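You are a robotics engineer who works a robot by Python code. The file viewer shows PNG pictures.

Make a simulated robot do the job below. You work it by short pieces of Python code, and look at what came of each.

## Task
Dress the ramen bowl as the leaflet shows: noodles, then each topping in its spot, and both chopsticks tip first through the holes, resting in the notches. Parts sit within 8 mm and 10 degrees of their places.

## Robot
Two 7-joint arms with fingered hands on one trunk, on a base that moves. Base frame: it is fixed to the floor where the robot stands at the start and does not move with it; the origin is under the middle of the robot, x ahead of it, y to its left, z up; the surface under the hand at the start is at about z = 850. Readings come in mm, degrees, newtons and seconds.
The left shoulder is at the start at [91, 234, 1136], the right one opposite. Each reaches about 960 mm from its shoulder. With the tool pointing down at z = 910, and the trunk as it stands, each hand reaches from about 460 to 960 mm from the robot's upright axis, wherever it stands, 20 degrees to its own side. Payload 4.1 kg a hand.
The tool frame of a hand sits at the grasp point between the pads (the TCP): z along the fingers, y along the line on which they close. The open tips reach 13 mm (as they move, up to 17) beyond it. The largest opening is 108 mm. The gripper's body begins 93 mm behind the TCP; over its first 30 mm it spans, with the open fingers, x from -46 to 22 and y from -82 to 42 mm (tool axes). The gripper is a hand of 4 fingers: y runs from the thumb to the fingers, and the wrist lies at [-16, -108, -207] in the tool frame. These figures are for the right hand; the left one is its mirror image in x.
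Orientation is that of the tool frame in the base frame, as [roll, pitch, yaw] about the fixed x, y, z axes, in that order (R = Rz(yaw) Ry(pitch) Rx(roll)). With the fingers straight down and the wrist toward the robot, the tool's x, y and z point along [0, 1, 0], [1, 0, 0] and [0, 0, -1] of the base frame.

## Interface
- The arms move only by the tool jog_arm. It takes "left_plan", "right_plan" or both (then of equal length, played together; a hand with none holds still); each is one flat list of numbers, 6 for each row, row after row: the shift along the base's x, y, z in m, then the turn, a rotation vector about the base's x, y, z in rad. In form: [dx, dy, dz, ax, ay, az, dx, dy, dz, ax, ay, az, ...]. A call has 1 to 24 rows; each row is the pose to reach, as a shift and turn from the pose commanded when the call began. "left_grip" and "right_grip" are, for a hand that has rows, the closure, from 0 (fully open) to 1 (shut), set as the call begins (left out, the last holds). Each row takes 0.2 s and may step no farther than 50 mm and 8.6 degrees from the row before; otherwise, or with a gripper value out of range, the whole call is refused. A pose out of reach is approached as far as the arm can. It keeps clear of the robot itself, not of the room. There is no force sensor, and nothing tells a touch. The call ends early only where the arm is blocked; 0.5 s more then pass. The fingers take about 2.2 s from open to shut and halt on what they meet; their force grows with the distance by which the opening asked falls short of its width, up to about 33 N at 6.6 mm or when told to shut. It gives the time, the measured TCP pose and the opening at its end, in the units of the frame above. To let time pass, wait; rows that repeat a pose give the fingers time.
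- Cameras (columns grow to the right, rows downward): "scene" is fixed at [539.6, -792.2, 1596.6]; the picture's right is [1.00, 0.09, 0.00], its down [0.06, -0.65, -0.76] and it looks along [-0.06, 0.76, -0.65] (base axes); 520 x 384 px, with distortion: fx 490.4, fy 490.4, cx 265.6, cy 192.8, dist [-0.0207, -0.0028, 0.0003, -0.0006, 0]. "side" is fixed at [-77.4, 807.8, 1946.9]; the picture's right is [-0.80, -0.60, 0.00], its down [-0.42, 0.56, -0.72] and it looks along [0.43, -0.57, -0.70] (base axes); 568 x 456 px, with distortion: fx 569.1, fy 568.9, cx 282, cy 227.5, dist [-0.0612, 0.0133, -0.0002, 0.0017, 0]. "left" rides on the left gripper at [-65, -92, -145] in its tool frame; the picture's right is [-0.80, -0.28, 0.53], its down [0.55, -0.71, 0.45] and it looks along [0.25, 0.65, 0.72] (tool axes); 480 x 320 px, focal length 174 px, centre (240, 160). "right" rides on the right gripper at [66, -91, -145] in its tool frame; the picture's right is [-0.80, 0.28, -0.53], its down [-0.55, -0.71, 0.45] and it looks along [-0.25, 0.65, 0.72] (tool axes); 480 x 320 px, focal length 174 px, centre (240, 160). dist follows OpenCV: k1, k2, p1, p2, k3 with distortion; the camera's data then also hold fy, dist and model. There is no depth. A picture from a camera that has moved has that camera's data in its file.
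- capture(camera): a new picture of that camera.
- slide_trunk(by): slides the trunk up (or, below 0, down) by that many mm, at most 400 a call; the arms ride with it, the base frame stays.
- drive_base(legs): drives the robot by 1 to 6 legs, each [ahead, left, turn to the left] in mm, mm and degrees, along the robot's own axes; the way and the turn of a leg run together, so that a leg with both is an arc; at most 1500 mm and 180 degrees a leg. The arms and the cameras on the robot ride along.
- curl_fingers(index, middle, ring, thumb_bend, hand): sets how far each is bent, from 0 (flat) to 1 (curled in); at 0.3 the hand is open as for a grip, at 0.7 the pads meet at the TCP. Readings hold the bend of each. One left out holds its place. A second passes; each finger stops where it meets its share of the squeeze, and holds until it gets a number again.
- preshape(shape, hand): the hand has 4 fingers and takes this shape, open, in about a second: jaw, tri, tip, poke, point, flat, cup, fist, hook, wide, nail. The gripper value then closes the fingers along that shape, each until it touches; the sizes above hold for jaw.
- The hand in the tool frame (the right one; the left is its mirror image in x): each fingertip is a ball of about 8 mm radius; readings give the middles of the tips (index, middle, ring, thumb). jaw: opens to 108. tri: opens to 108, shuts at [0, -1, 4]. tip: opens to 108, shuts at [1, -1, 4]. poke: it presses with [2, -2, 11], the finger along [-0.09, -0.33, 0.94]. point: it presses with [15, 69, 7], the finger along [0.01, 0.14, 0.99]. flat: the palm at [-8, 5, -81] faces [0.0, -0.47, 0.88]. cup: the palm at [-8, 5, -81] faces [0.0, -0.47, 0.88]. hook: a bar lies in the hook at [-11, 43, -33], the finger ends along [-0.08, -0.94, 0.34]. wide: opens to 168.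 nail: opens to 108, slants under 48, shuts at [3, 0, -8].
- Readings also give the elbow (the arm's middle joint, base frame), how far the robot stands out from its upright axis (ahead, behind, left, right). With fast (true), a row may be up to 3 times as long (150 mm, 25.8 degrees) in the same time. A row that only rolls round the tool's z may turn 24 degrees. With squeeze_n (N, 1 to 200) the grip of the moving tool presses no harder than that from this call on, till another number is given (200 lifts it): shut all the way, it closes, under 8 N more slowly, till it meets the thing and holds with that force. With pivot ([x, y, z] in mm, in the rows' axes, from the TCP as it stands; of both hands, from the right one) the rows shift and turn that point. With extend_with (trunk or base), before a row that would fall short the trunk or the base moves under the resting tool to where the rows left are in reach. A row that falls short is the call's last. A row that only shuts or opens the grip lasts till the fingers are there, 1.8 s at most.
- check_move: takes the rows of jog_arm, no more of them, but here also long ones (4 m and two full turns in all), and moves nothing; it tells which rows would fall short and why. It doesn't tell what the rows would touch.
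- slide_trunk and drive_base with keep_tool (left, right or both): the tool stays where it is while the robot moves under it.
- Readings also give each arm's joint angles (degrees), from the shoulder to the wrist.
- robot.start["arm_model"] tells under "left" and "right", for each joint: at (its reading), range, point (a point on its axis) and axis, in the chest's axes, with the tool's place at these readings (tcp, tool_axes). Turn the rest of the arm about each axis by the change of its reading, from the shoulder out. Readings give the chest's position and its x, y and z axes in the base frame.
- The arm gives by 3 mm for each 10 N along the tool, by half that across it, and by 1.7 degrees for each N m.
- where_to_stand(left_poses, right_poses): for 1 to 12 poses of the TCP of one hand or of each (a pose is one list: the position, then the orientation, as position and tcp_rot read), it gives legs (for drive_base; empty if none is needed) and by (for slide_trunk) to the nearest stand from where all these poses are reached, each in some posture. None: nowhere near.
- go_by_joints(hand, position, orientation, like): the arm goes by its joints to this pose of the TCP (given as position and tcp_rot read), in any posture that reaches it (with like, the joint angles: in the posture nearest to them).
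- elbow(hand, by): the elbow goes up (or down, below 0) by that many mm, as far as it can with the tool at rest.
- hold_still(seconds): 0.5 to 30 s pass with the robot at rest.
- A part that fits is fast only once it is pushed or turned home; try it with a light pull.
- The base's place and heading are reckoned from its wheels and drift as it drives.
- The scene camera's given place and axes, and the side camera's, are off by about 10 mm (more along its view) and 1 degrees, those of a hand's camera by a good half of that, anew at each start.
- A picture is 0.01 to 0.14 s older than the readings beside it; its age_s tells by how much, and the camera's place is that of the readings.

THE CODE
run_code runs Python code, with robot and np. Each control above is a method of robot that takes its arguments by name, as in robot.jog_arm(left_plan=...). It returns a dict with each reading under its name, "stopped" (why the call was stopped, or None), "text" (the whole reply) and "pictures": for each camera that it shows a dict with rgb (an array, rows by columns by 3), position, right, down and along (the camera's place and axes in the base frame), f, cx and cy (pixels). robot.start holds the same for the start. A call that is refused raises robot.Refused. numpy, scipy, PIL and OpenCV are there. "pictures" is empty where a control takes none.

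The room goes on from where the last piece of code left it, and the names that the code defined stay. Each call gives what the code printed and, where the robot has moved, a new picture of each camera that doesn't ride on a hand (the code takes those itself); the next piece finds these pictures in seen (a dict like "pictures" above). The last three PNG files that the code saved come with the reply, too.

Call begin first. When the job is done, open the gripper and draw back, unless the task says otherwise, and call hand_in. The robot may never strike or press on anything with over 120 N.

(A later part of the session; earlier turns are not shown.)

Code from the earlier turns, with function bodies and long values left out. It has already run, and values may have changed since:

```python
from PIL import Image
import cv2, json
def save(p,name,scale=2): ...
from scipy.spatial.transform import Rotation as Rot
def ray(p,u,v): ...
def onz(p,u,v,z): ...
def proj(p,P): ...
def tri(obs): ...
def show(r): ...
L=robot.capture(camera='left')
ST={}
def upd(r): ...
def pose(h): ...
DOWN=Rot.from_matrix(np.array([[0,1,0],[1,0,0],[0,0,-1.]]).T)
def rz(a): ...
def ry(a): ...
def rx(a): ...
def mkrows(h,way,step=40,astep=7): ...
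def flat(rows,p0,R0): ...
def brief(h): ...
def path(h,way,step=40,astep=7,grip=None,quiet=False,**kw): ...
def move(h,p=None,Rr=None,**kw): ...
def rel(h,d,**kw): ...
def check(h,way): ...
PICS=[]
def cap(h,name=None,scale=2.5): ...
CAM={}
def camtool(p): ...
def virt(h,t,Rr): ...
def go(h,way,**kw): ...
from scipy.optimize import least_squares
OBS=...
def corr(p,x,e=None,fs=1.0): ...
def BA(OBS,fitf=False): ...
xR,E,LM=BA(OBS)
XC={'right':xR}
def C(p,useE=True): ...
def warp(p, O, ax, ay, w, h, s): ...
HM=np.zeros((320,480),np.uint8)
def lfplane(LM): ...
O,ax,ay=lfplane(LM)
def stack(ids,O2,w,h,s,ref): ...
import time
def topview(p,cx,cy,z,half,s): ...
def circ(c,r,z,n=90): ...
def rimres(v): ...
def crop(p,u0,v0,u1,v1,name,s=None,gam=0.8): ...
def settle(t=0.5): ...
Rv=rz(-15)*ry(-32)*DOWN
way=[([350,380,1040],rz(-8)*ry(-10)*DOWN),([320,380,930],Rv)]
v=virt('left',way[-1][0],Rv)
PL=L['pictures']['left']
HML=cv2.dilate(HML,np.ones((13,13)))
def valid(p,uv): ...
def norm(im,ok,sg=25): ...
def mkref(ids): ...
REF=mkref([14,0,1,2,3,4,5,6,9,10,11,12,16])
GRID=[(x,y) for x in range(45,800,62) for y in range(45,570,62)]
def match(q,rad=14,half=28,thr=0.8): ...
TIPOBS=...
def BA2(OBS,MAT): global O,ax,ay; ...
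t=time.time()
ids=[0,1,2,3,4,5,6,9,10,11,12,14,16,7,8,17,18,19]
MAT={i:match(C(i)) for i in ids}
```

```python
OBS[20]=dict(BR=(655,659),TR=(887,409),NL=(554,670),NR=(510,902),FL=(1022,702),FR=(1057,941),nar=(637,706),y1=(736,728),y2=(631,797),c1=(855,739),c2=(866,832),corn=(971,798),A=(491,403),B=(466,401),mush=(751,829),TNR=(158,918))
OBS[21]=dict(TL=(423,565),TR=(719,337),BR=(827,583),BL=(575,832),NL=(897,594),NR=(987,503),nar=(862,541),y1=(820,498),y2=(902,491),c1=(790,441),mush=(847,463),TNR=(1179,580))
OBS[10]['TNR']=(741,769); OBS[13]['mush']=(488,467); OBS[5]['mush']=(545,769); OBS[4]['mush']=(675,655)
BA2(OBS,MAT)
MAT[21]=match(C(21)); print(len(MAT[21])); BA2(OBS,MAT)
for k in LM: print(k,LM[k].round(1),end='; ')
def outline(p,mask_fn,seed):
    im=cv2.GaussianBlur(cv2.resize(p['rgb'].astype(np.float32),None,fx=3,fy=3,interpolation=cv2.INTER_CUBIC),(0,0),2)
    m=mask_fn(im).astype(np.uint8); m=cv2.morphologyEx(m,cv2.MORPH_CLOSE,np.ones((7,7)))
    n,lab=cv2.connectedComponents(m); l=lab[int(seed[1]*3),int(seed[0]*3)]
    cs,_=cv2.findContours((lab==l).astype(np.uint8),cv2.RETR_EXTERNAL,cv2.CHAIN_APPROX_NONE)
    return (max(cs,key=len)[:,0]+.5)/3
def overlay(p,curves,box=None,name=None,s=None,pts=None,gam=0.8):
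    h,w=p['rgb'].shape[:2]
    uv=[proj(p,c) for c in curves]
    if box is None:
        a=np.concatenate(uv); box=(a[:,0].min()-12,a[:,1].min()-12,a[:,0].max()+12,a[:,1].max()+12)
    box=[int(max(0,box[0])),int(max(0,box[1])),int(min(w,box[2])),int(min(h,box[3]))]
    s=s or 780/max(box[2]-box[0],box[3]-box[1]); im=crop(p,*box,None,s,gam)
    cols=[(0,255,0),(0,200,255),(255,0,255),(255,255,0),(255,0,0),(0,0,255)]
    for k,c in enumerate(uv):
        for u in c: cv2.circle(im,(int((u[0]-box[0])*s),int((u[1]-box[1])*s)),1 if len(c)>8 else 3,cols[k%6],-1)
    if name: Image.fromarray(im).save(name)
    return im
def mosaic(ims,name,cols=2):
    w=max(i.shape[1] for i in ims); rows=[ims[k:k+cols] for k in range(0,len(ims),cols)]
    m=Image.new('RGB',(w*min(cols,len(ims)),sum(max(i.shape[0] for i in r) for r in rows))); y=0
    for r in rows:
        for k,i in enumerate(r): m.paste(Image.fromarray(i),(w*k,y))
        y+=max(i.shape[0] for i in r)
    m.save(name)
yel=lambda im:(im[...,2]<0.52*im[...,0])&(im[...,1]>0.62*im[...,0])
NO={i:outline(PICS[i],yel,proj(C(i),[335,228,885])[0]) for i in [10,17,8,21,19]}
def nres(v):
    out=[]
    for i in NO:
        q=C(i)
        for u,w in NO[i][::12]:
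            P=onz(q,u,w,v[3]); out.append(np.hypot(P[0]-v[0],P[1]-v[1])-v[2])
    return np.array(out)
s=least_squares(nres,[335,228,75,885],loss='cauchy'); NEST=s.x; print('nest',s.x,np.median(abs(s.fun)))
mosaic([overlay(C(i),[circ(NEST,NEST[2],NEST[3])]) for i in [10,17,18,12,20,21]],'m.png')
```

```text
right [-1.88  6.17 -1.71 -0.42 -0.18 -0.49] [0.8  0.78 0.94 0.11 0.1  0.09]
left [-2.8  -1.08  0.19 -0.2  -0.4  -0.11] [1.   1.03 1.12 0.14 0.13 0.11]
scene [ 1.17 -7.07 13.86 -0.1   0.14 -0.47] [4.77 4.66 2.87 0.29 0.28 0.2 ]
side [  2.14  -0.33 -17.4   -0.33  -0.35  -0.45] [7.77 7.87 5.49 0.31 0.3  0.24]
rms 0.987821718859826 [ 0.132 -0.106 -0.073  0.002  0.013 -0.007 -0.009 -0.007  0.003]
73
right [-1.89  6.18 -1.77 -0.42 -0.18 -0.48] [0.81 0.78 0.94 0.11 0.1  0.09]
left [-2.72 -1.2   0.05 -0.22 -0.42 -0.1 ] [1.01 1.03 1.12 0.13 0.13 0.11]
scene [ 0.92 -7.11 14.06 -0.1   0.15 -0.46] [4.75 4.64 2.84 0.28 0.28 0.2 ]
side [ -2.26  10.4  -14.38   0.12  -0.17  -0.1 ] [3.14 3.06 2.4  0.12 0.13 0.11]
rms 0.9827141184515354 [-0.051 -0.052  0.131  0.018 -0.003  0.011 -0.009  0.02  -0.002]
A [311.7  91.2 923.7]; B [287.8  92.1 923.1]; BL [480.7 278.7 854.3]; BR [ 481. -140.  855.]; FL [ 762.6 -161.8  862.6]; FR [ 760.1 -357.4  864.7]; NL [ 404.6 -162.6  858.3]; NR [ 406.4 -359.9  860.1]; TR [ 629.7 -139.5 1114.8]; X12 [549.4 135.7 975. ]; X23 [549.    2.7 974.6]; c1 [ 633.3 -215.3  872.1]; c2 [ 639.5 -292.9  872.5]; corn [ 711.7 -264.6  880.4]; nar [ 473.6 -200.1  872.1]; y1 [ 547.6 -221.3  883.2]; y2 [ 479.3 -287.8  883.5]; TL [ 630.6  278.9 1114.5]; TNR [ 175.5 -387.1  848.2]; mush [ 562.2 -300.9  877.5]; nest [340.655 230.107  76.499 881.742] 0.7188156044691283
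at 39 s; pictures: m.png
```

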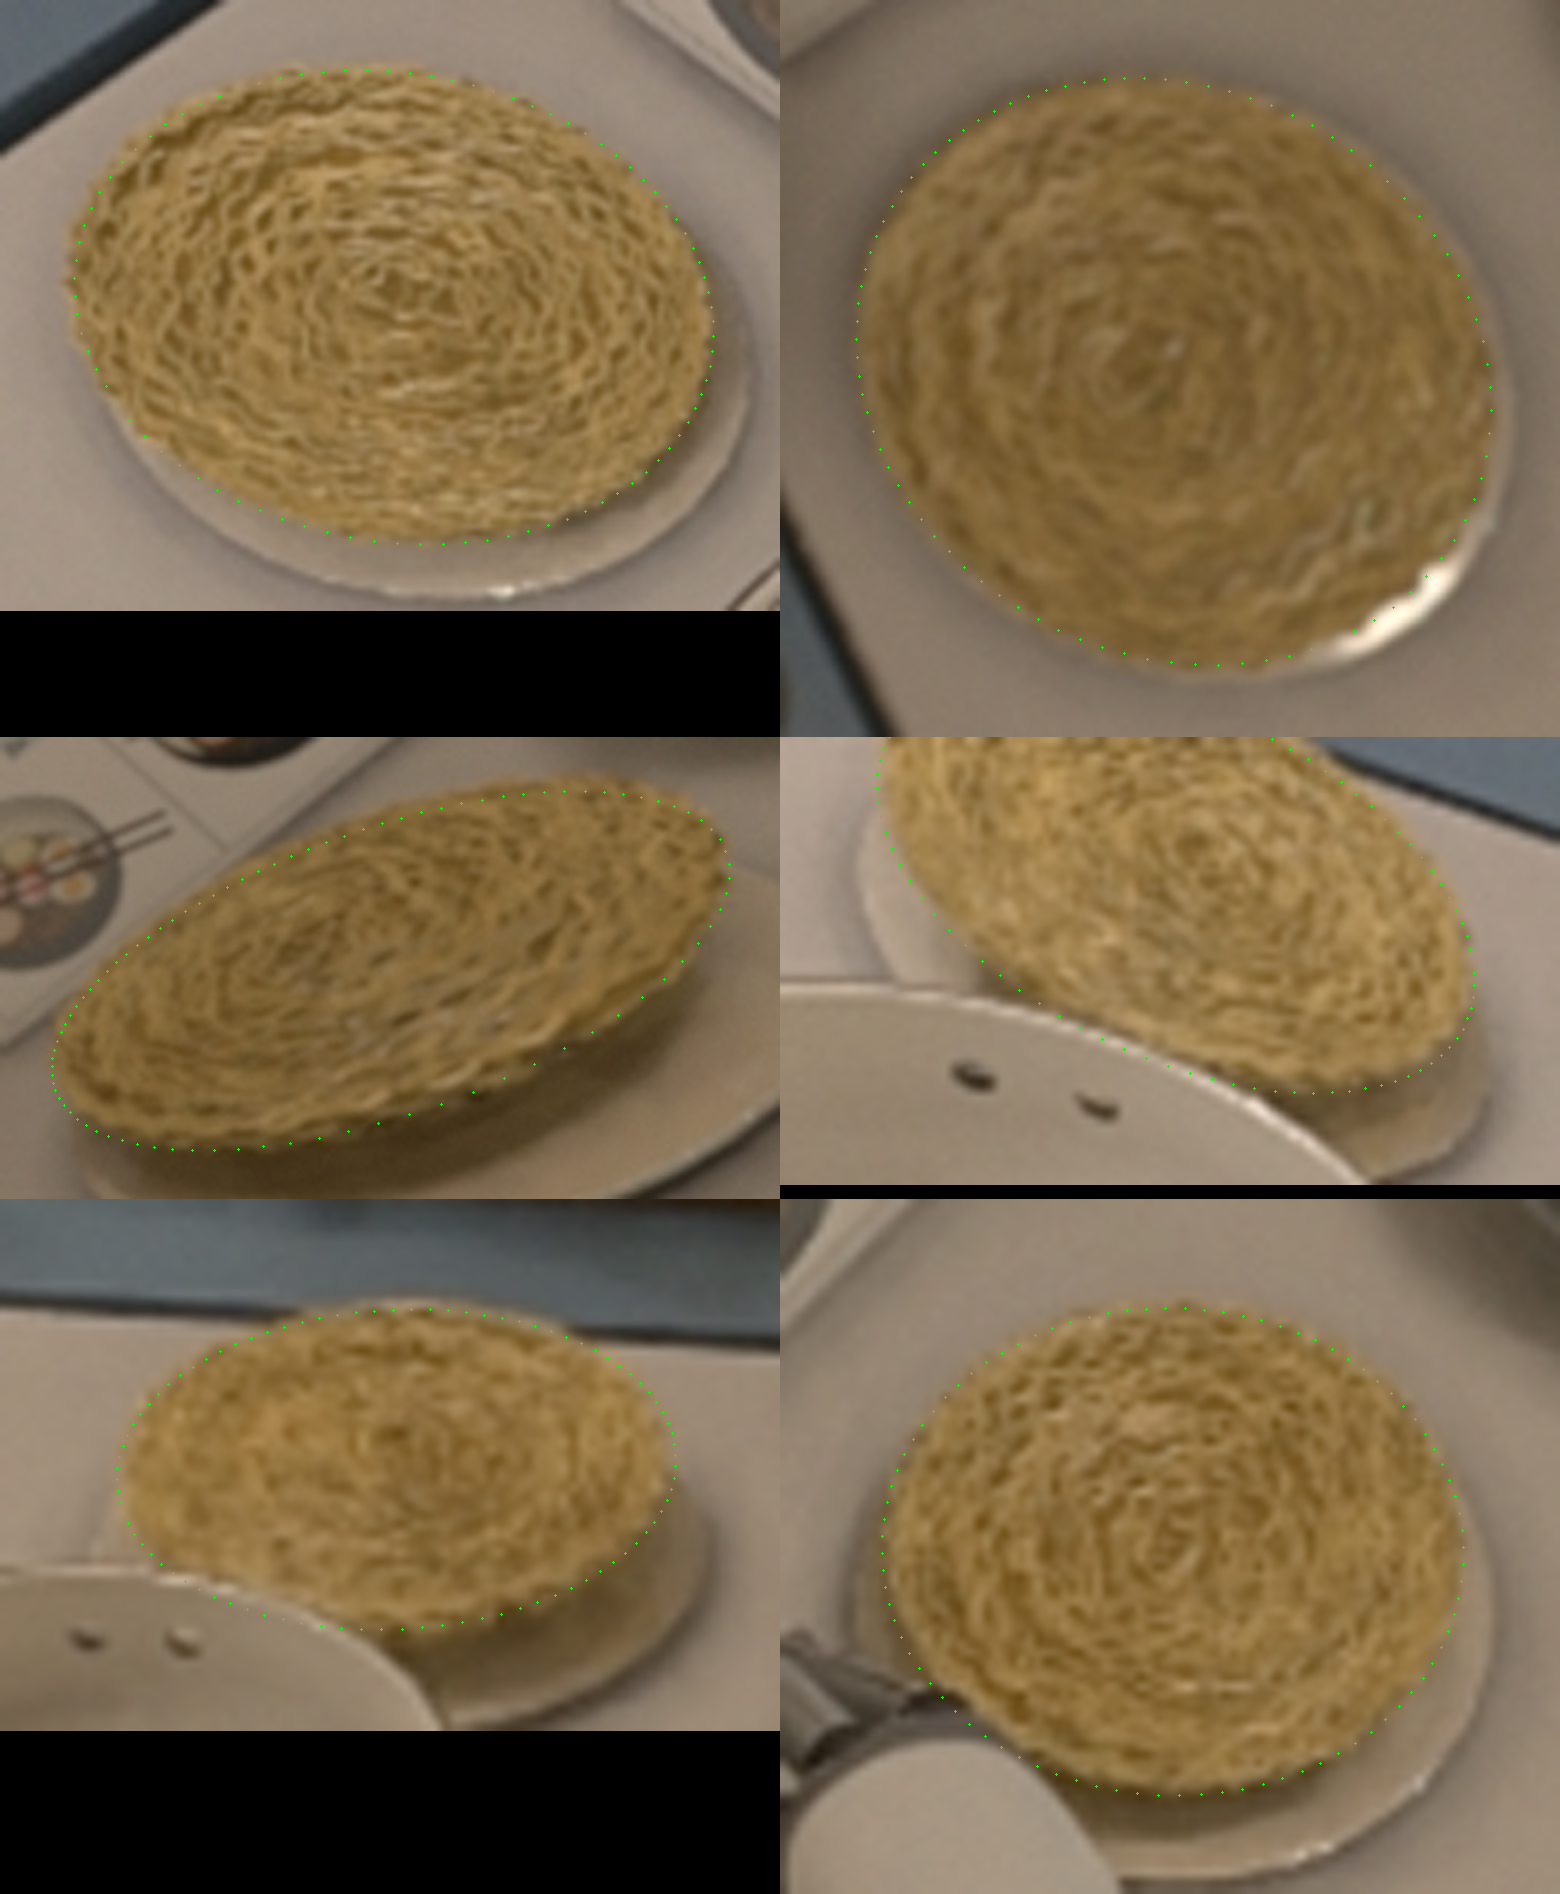

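```python
s=least_squares(rimres,[300,-5,100,930],loss='soft_l1'); print(s.x); BOWL=s.x
sil=[(47,25),(38,65),(45,115),(70,160),(100,200),(130,235),(168,265),(487,280),(470,303),(440,325),(400,337),(360,340),(325,335)]
q=C(16)
for z in range(855,945,5):
    d=[np.hypot(*(onz(q,u/2.5,w/2.5,z)[:2]-BOWL[:2])) for u,w in sil]
    print(z,round(min(d[:7]),1),round(min(d[7:]),1))
go('left',[([340,380,1000],rz(-8)*ry(-15)*DOWN),([340,260,1020],DOWN)])
r=upd(robot.preshape(shape='wide',hand='left')); print(r['text'])
p=cap('left','l.png'); p=cap('scene'); crop(p,120,0,330,200,'c.png')
```

```text
[297.939  -1.093  98.266 942.064]
855 49.4 47.9
860 56.0 55.5
865 63.8 64.2
870 71.4 72.1
875 75.9 77.4
880 81.2 81.8
885 85.3 88.0
890 89.7 91.2
895 93.0 92.4
900 95.7 96.4
905 100.7 102.8
910 98.0 101.2
915 99.6 99.1
920 103.7 101.8
925 99.0 109.0
930 101.2 102.2
935 110.0 100.4
940 123.9 107.7
left t 40.9 [337.5, 258.3, 1022.2] [179.9, -0.2, 89.6] w 107.6 J [47.8, 69.7, -44.1, 136.5, 49.5, -86.0, 71.7] elb [55.1, 558.3, 1155.0] chest [-230.5, 0.1, 1203.7]  
clock: 41.8
left_position: [340.4, 258.9, 1020.2]
left_tcp_rot: [-179.8, -0.1, 89.6]
left_width: 165.4
left_shape: wide
left_bend: [0.12, 0.15, 0.14, 0.0]
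left_fingertips: [[-8.3, 91.3, -18.3], [10.3, 89.2, -16.2], [28.6, 87.9, -18.2], [10.2, -90.3, -15.4]]
left_joint angles: [47.9, 69.6, -44.2, 136.3, 49.6, -86.1, 71.6]
left_elbow: [53.7, 558.6, 1154.9]
right_position: [310.4, -302.2, 1080.5]
right_tcp_rot: [179.9, 0.0, 89.9]
right_width: 107.8
right_shape: jaw
right_bend: [0.3, 0.3, 0.3, 0.3]
right_fingertips: [[8.4, 61.4, 4.3], [-10.7, 61.5, 3.9], [-27.6, 61.0, -0.1], [-8.0, -61.3, 1.8]]
right_joint angles: [58.5, 87.9, -50.8, 141.0, 61.9, -74.6, 73.4]
right_elbow: [-9.9, -591.7, 1260.5]
trunk travel left (down, up): [-713.0, 227.0]
robot x, y, heading: [-234.9, -3.5, 0.1]
stands out: [679.0, 289.0, 631.0, 662.0]
chest position: [-230.2, -0.1, 1203.7]
chest axes: [[1.0, 0.001, -0.0034], [-0.001, 1.0, 0.0002], [0.0034, -0.0002, 1.0]]
pic 22 left
pic 23 scene
at 42 s; pictures: scene, side, l.png, c.png
```

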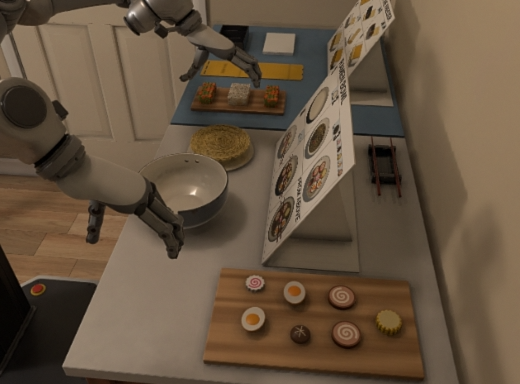

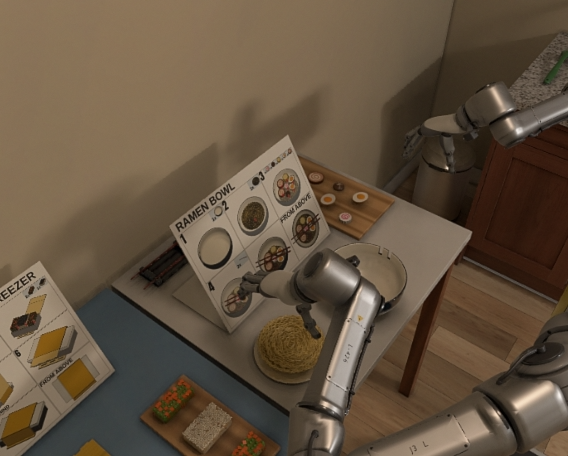

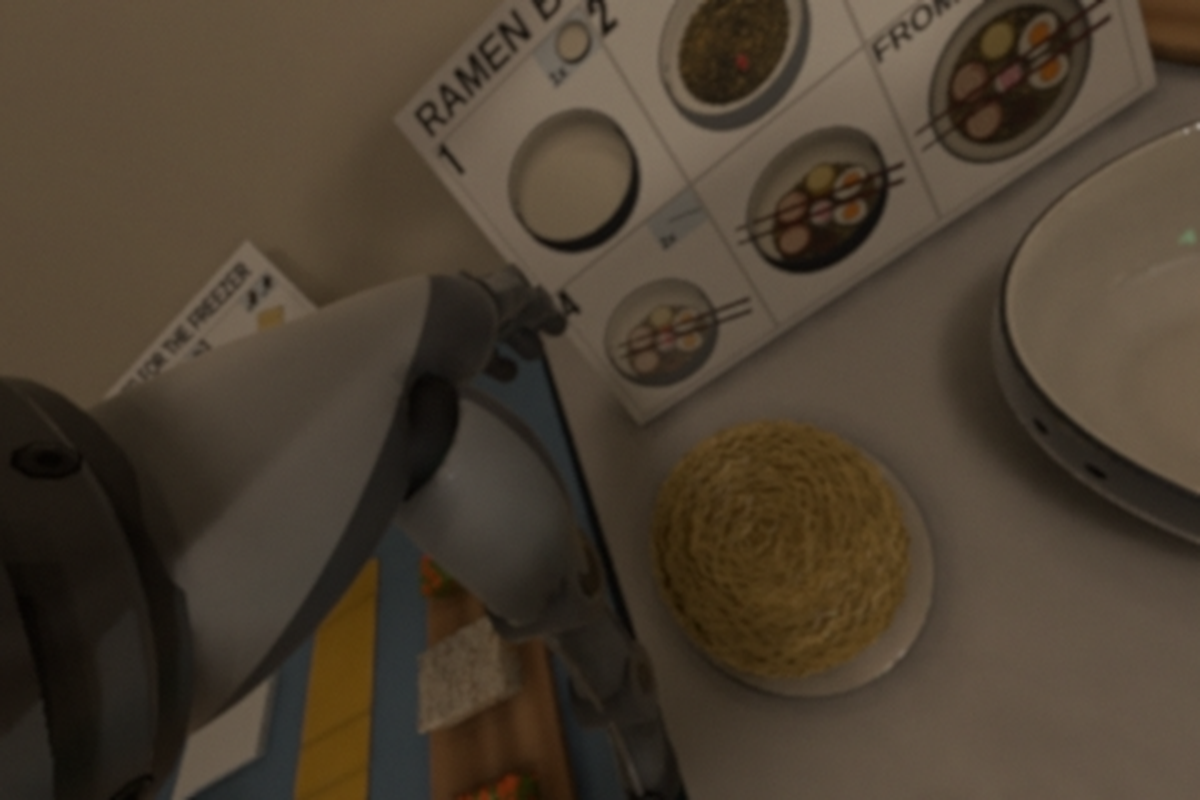

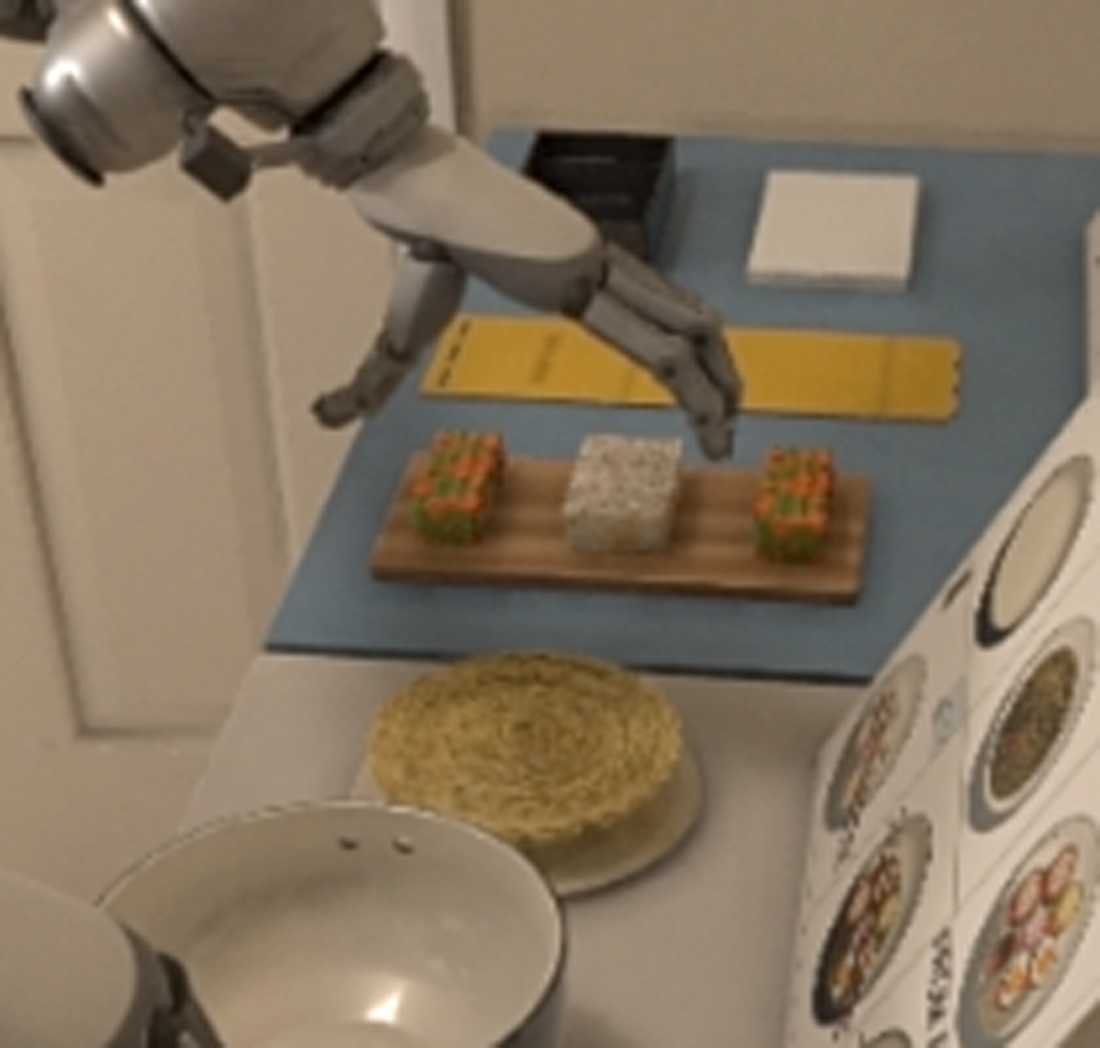

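```python
def grip(h,g,n=1,**kw):
    r=upd(robot.jog_arm(**{h+'_plan':[0.]*6*n,h+'_grip':g},**kw)); print(h,'grip',g,'w',ST[h+'_width'],ST[h+'_bend'],ST[h+'_fingertips'],ST['stopped'] or ''); return r
grip('left',0.08,3)
Rv=rz(55)*ry(-35)*DOWN
v=virt('right',[400,20,1040],Rv); print(v['position'],proj(v,[[250,260,1040],[430,260,1040]]).round())
go('right',[([330,-150,1080],rz(30)*ry(-15)*DOWN),([400,20,1040],Rv)]); settle(); p=cap('right','r.png')
```

```text
left grip 0.08 w 153.9 [0.17, 0.18, 0.15, 0.0] [[-8.1, 84.6, -12.2], [9.8, 85.1, -12.2], [27.9, 85.3, -15.4], [10.0, -85.1, -13.0]] 
[ 255.476  -71.334 1106.582] [[ 68.  47.]
 [188. 114.]]
right t 45.5 [400.2, 21.4, 1037.9] [145.2, 0.0, 145.3] w 107.8 J [53.5, 47.6, -58.6, 120.0, 30.1, -32.7, 42.8] elb [140.9, -457.4, 1081.0] chest [-229.8, 0.5, 1201.1]  
pic 24 right
at 46 s; pictures: scene, side, r.png
```

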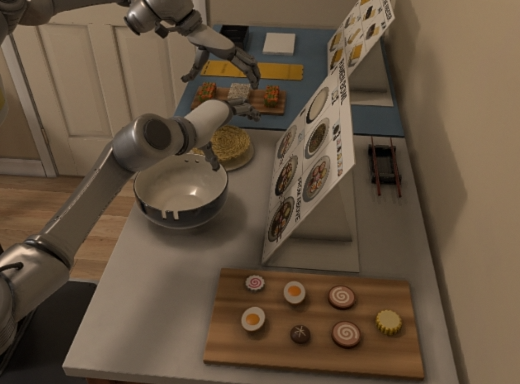

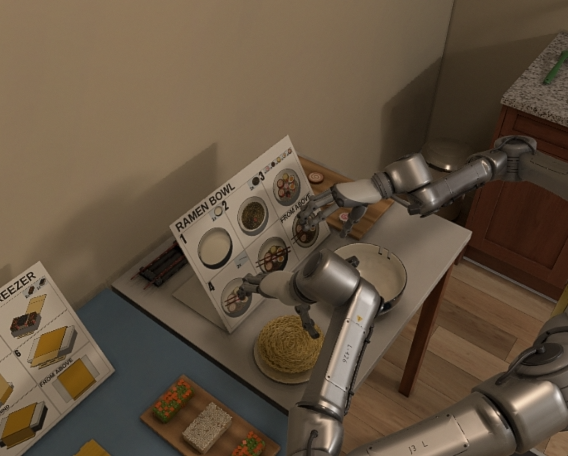

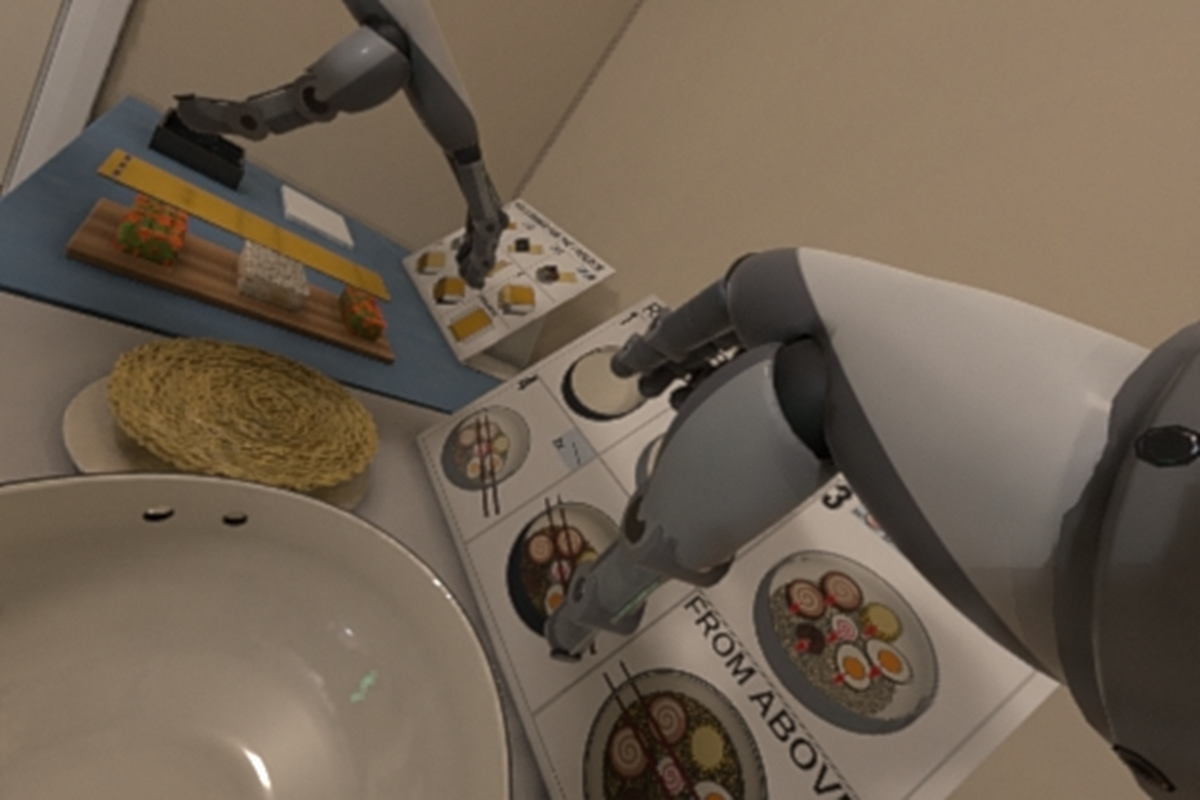

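```python
def sideview(p,y,x0,x1,z0,z1,s=0.25,grid=20,gam=0.7):
    w=int((x1-x0)/s);h=int((z1-z0)/s)
    im,_=warp(p,[x0,y,z1],[1,0,0],[0,0,-1],w,h,s); im=np.clip((im/255.)**gam*300,0,255).astype(np.uint8)
    for x in range(int(np.ceil(x0/grid)*grid),int(x1),grid):
        cv2.putText(im,str(x),(int((x-x0)/s),12),0,.4,(0,255,0))
        for z in range(int(np.ceil(z0/grid)*grid),int(z1),grid):
            cv2.circle(im,(int((x-x0)/s),int((z1-z)/s)),1,(0,255,0),-1); cv2.putText(im,str(z),(0,int((z1-z)/s)),0,.4,(0,255,0))
    return im
def tips(h):
    t,Rr=pose(h); return t+Rr.apply(ST[h+'_fingertips'])
print(tips('left'))
im=sideview(C(24),262,220,460,1000,1160,0.2)
for t in tips('left'): cv2.circle(im,(int((t[0]-220)/.2),int((1160-t[2])/.2)),40,(255,0,0),1)
Image.fromarray(im).save('c.png')
```

```text
[[ 424.283  251.589 1032.39 ]
 [ 424.908  269.485 1032.42 ]
 [ 425.246  287.577 1035.651]
 [ 254.718  270.87  1033.814]]
at 46 s; pictures: c.png
```

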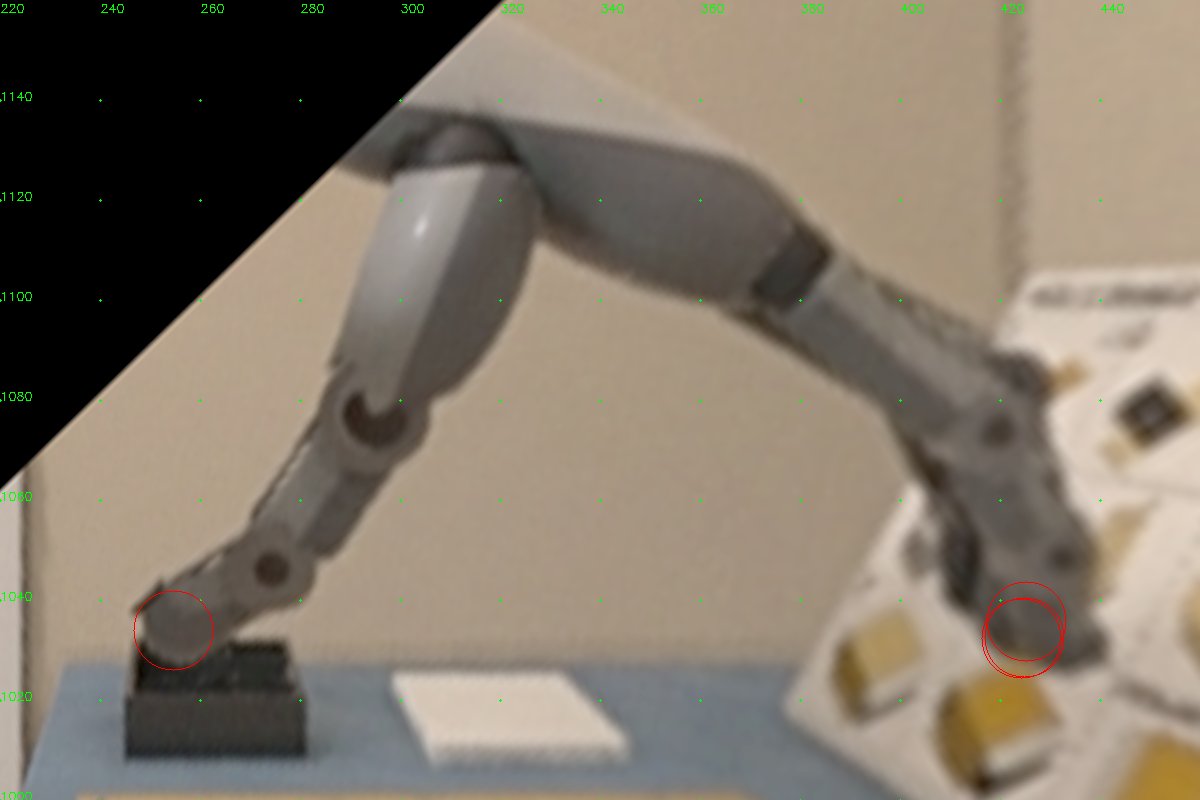

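```python
def handview(y=262):
    p=cap('right'); im=sideview(C(p),y,220,480,1000,1160,0.33)
    for t in tips('left'): cv2.circle(im,(int((t[0]-220)/.33),int((1160-t[2])/.33)),24,(255,0,0),1)
    return im
ims=[]
for f,t in [(0.1,0.2),(0.03,0.3),(0.15,0.1)]:
    r=upd(robot.curl_fingers(index=f,middle=f,ring=f,thumb_bend=t,hand='left')); print(f,t,ST['left_bend'],ST['left_fingertips'],ST['left_width'],ST['left_shape'])
    ims.append(handview())
for sh in ['jaw','flat','cup','hook','nail','tip']:
    r=upd(robot.preshape(shape=sh,hand='left')); print(sh,ST['left_bend'],ST['left_fingertips'],ST['left_width'])
    if sh!='tip': ims.append(handview())
mosaic(ims,'m.png')
```

```text
0.1 0.2 [0.1, 0.14, 0.1, 0.22] [[-11.4, 91.6, -12.5], [10.8, 91.7, -5.6], [33.7, 91.7, -13.9], [8.9, -69.7, -1.9]] 148.6 fingers
pic 25 right
0.03 0.3 [0.02, 0.03, 0.04, 0.28] [[-12.5, 100.0, -20.8], [10.4, 111.0, -17.7], [33.7, 100.2, -21.9], [6.5, -61.0, 2.0]] 148.7 fingers
pic 26 right
0.15 0.1 [0.16, 0.15, 0.15, 0.17] [[-10.5, 81.8, -7.4], [9.9, 91.7, -2.9], [30.9, 85.9, -9.4], [10.3, -78.4, -6.1]] 146.5 fingers
pic 27 right
jaw [0.3, 0.3, 0.3, 0.27] [[-8.4, 61.6, 4.4], [10.8, 61.9, 4.5], [27.7, 64.0, -0.3], [7.8, -61.8, 1.4]] 107.3
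pic 28 right
flat [0.0, 0.03, 0.02, 0.74] [[-11.8, 102.1, -23.6], [11.2, 111.4, -17.9], [35.2, 102.7, -24.1], [-13.7, 50.8, -27.4]] 0.2
pic 29 right
cup [0.0, 0.0, 0.0, 0.72] [[-20.5, 105.8, -28.3], [9.5, 116.1, -21.9], [41.4, 107.1, -27.0], [-10.6, 38.2, -16.3]] 60.3
pic 30 right
hook [0.41, 0.48, 0.55, 0.76] [[-9.8, 53.6, -11.9], [11.7, 42.7, -7.9], [31.5, 35.9, -15.5], [-13.6, 47.7, -23.9]] 40.2
pic 31 right
nail [0.31, 0.9, 0.94, 0.33] [[-0.4, 58.5, 3.4], [10.0, -1.8, -46.7], [26.5, -7.0, -58.1], [7.0, -54.7, 2.9]] 102.5
pic 32 right
tip [0.31, 0.93, 0.95, 0.32] [[-0.4, 58.5, 3.4], [9.6, -4.2, -51.7], [26.8, -7.6, -59.9], [7.5, -60.7, 1.5]] 103.1
at 55 s; pictures: scene, side, m.png
```

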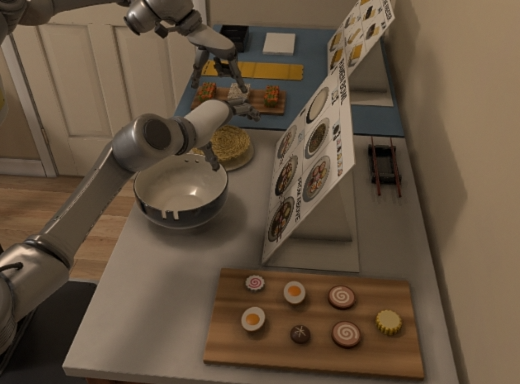

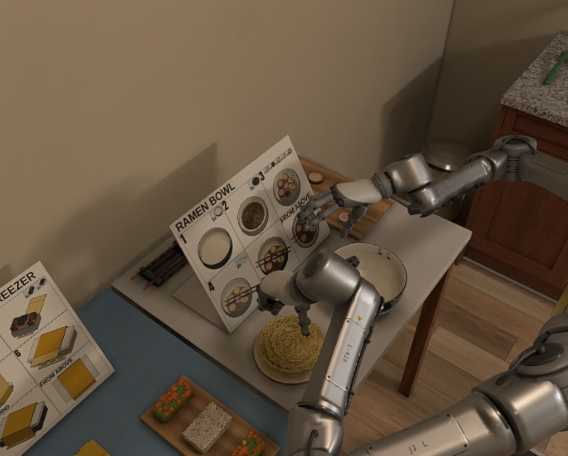

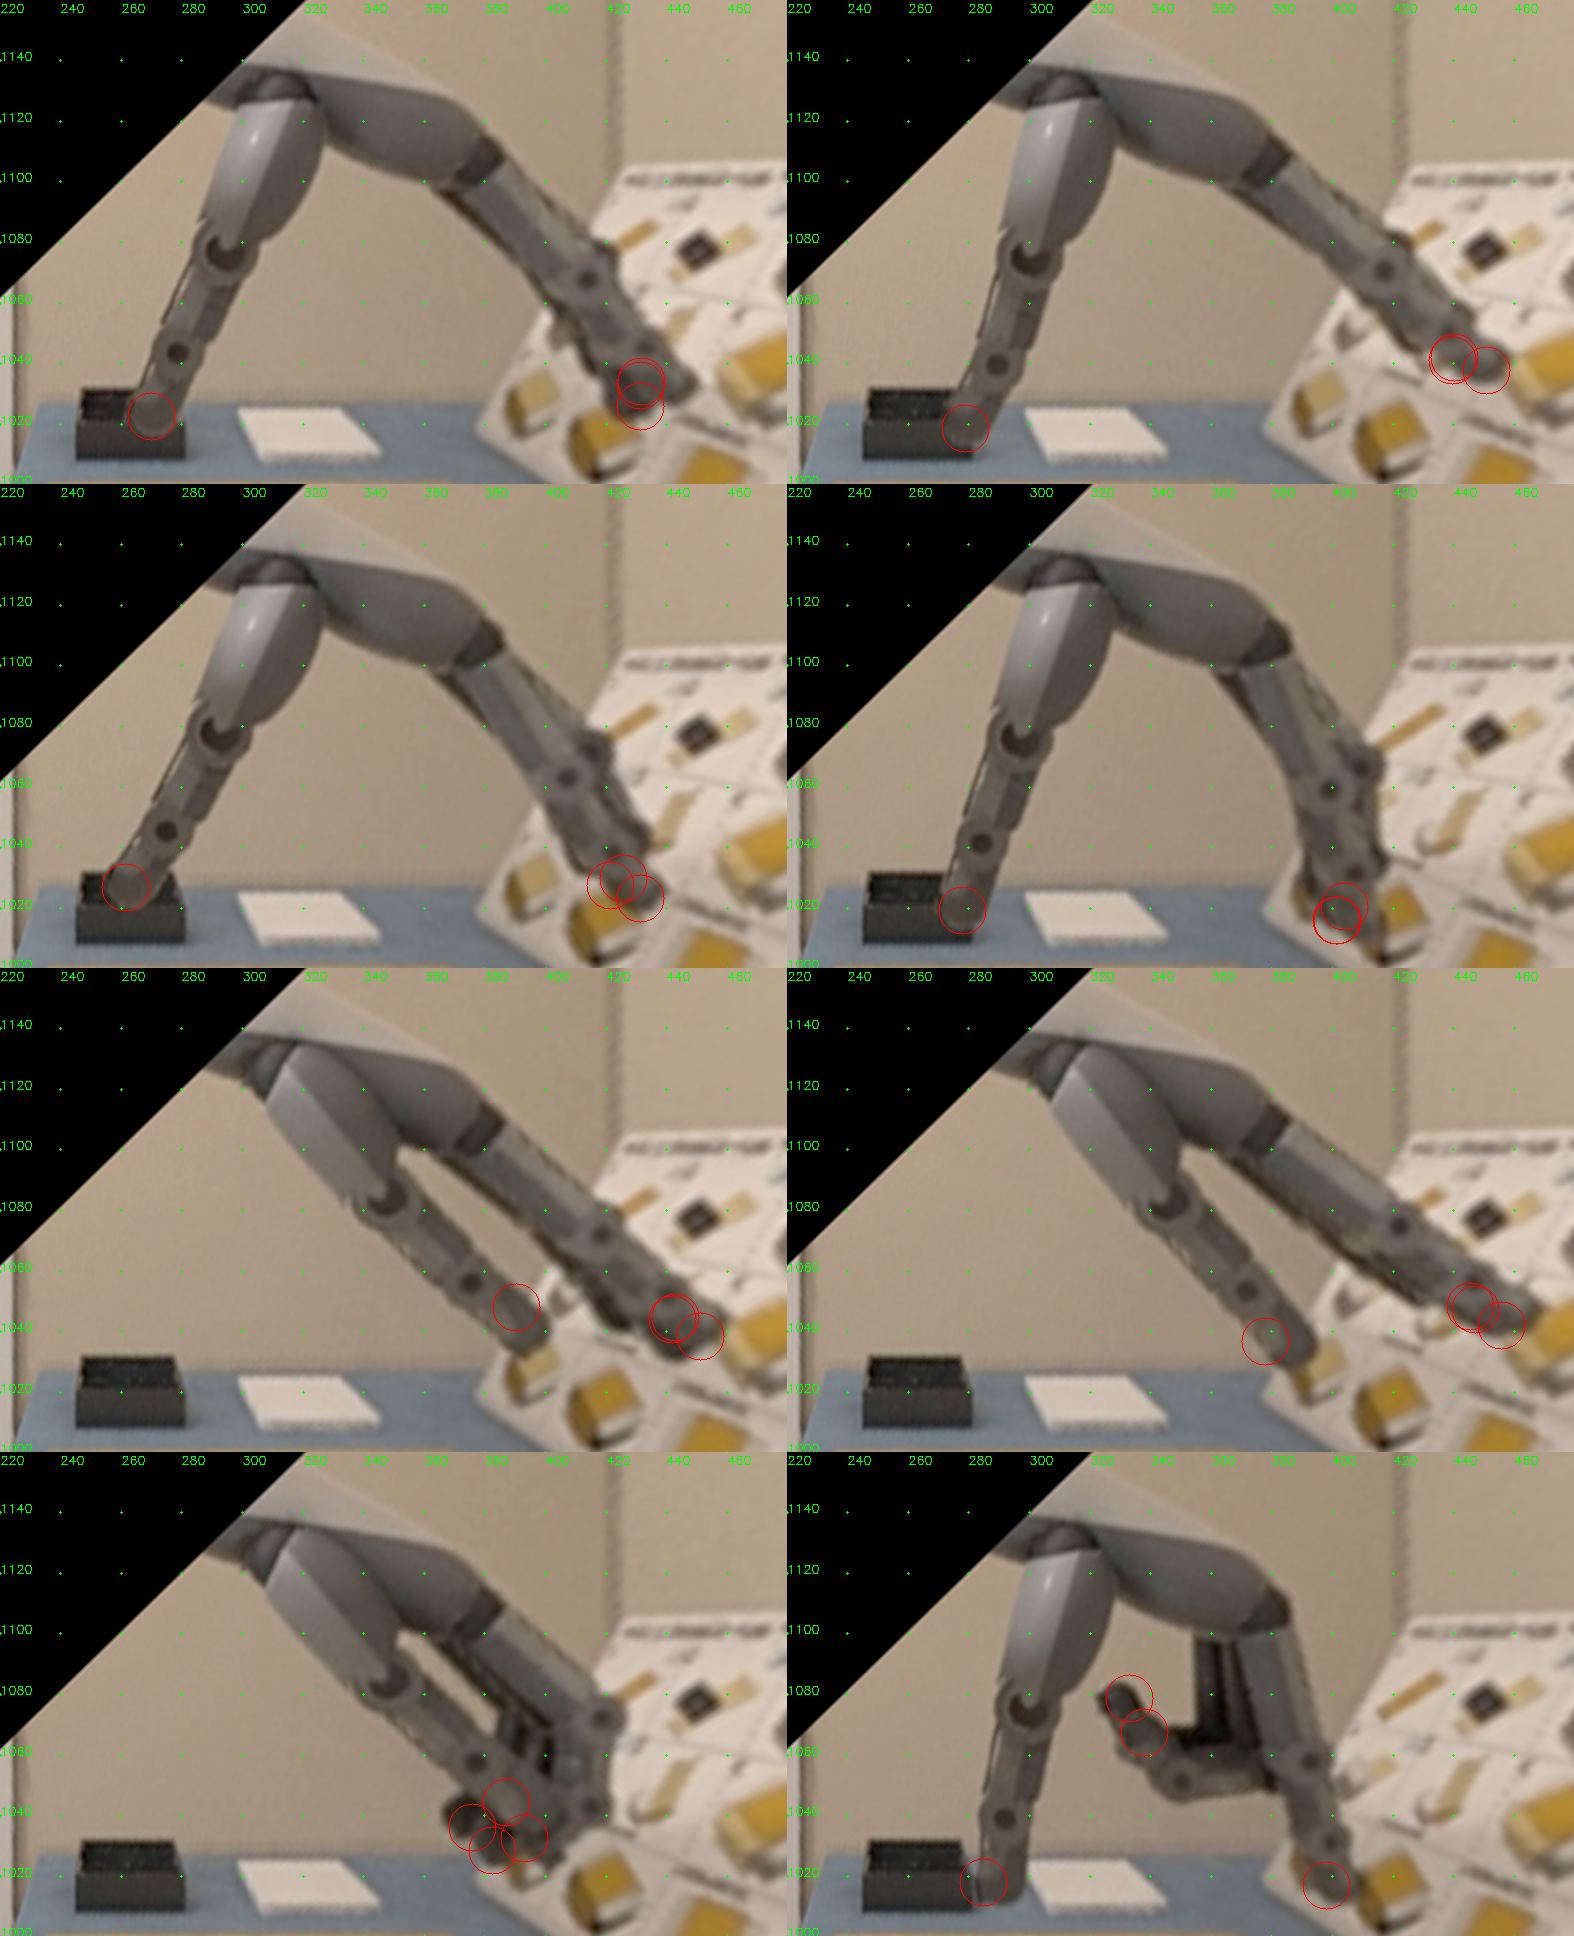

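```python
def curl(h,**kw):
    r=upd(robot.curl_fingers(hand=h,**kw)); print(kw,ST[h+'_bend'],ST[h+'_fingertips'],ST[h+'_width'],ST['stopped'] or ''); return r
upd(robot.preshape(shape='jaw',hand='left'))
curl('left',index=0.06,middle=0.09,ring=0.06,thumb_bend=0.15); curl('left',index=0.06,middle=0.09,ring=0.06,thumb_bend=0.15)
ims=[handview()]
curl('left',thumb_bend=0.0); curl('left',thumb_bend=0.0); ims.append(handview())
mosaic(ims,'m.png',1)
for yaw in (-15,-30,-45):
    Rp=rz(yaw)*ry(4)*DOWN; Rb=rz(yaw)*ry(26)*DOWN
    print(yaw,check('left',[([335,225,880],Rp),([335,225,990],Rp),([285,0,990],Rp),([275,0,910],Rb)]))
```

```text
{'index': 0.06, 'middle': 0.09, 'ring': 0.06, 'thumb_bend': 0.15} [0.12, 0.09, 0.06, 0.24] [[-11.6, 88.4, -11.8], [11.2, 100.6, -9.2], [32.2, 98.6, -17.9], [8.6, -73.4, -3.0]] 148.7 
{'index': 0.06, 'middle': 0.09, 'ring': 0.06, 'thumb_bend': 0.15} [0.05, 0.09, 0.06, 0.23] [[-11.7, 96.6, -19.2], [11.2, 100.6, -9.2], [32.2, 98.6, -17.9], [9.7, -72.9, -2.5]] 157.5 
pic 33 right
{'thumb_bend': 0.0} [0.04, 0.09, 0.06, 0.07] [[-11.6, 97.8, -19.3], [11.2, 100.6, -9.2], [32.2, 98.6, -17.9], [10.1, -81.0, -7.4]] 164.9 
{'thumb_bend': 0.0} [0.04, 0.09, 0.06, 0.06] [[-11.6, 97.8, -19.3], [11.2, 100.6, -9.2], [32.2, 98.6, -17.9], [10.1, -81.0, -7.4]] 164.7 
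pic 34 right
-15 every row is in reach
left fingertips at the last pose, as now bent (base frame): [[366.0, -38.0, 885.0], [370.0, -15.0, 875.0], [377.0, 6.0, 884.0], [211.0, 26.0, 952.0]]
-30 every row is in reach
left fingertips at the last pose, as now bent (base frame): [[353.0, -60.0, 885.0], [363.0, -39.0, 875.0], [375.0, -20.0, 884.0], [220.0, 42.0, 952.0]]
-45 every row is in reach
left fingertips at the last pose, as now bent (base frame): [[336.0, -78.0, 885.0], [351.0, -60.0, 875.0], [367.0, -46.0, 884.0], [233.0, 55.0, 952.0]]
at 60 s; pictures: scene, side, m.png
```

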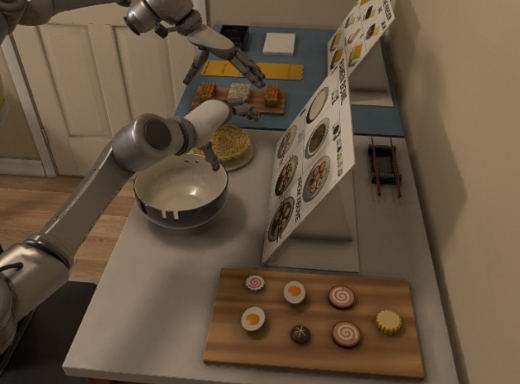

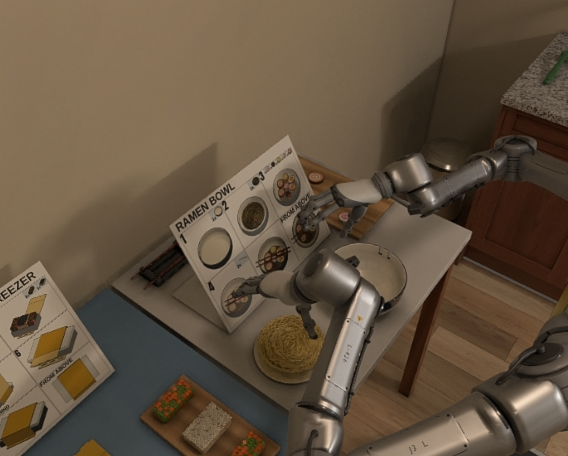

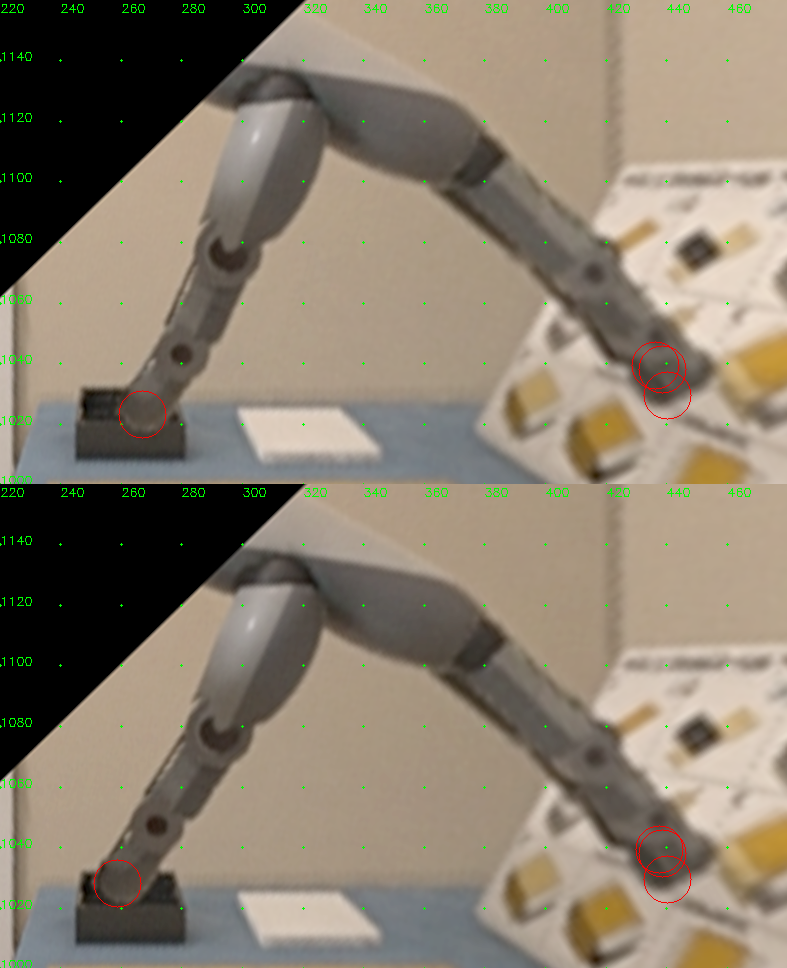

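```python
upd(robot.preshape(shape='wide',hand='left')); settle(1); print(ST['left_fingertips'])
curl('left',thumb_bend=0.3); curl('left',thumb_bend=0.3); ims=[handview()]
curl('left',thumb_bend=0.0); curl('left',thumb_bend=0.0); ims.append(handview())
mosaic(ims,'m.png',1)
```

```text
[[-8.8, 91.9, -18.9], [9.2, 91.9, -19.5], [27.1, 92.6, -23.1], [10.8, -89.6, -16.7]]
{'thumb_bend': 0.3} [0.11, 0.14, 0.1, 0.24] [[-8.8, 91.9, -18.9], [9.2, 91.9, -19.5], [27.1, 92.6, -23.1], [7.6, -62.1, 1.6]] 141.0 
{'thumb_bend': 0.3} [0.11, 0.14, 0.1, 0.27] [[-8.8, 91.9, -18.9], [9.2, 91.9, -19.5], [27.1, 92.6, -23.1], [6.8, -60.5, 1.8]] 140.6 
pic 35 right
{'thumb_bend': 0.0} [0.11, 0.14, 0.1, 0.08] [[-8.8, 91.9, -18.9], [9.2, 91.9, -19.5], [27.1, 92.6, -23.1], [10.6, -80.9, -6.2]] 158.0 
{'thumb_bend': 0.0} [0.11, 0.14, 0.1, 0.07] [[-8.8, 91.9, -18.9], [9.2, 91.9, -19.5], [27.1, 92.6, -23.1], [10.6, -80.9, -6.2]] 158.2 
pic 36 right
at 66 s; pictures: scene, side, m.png
```

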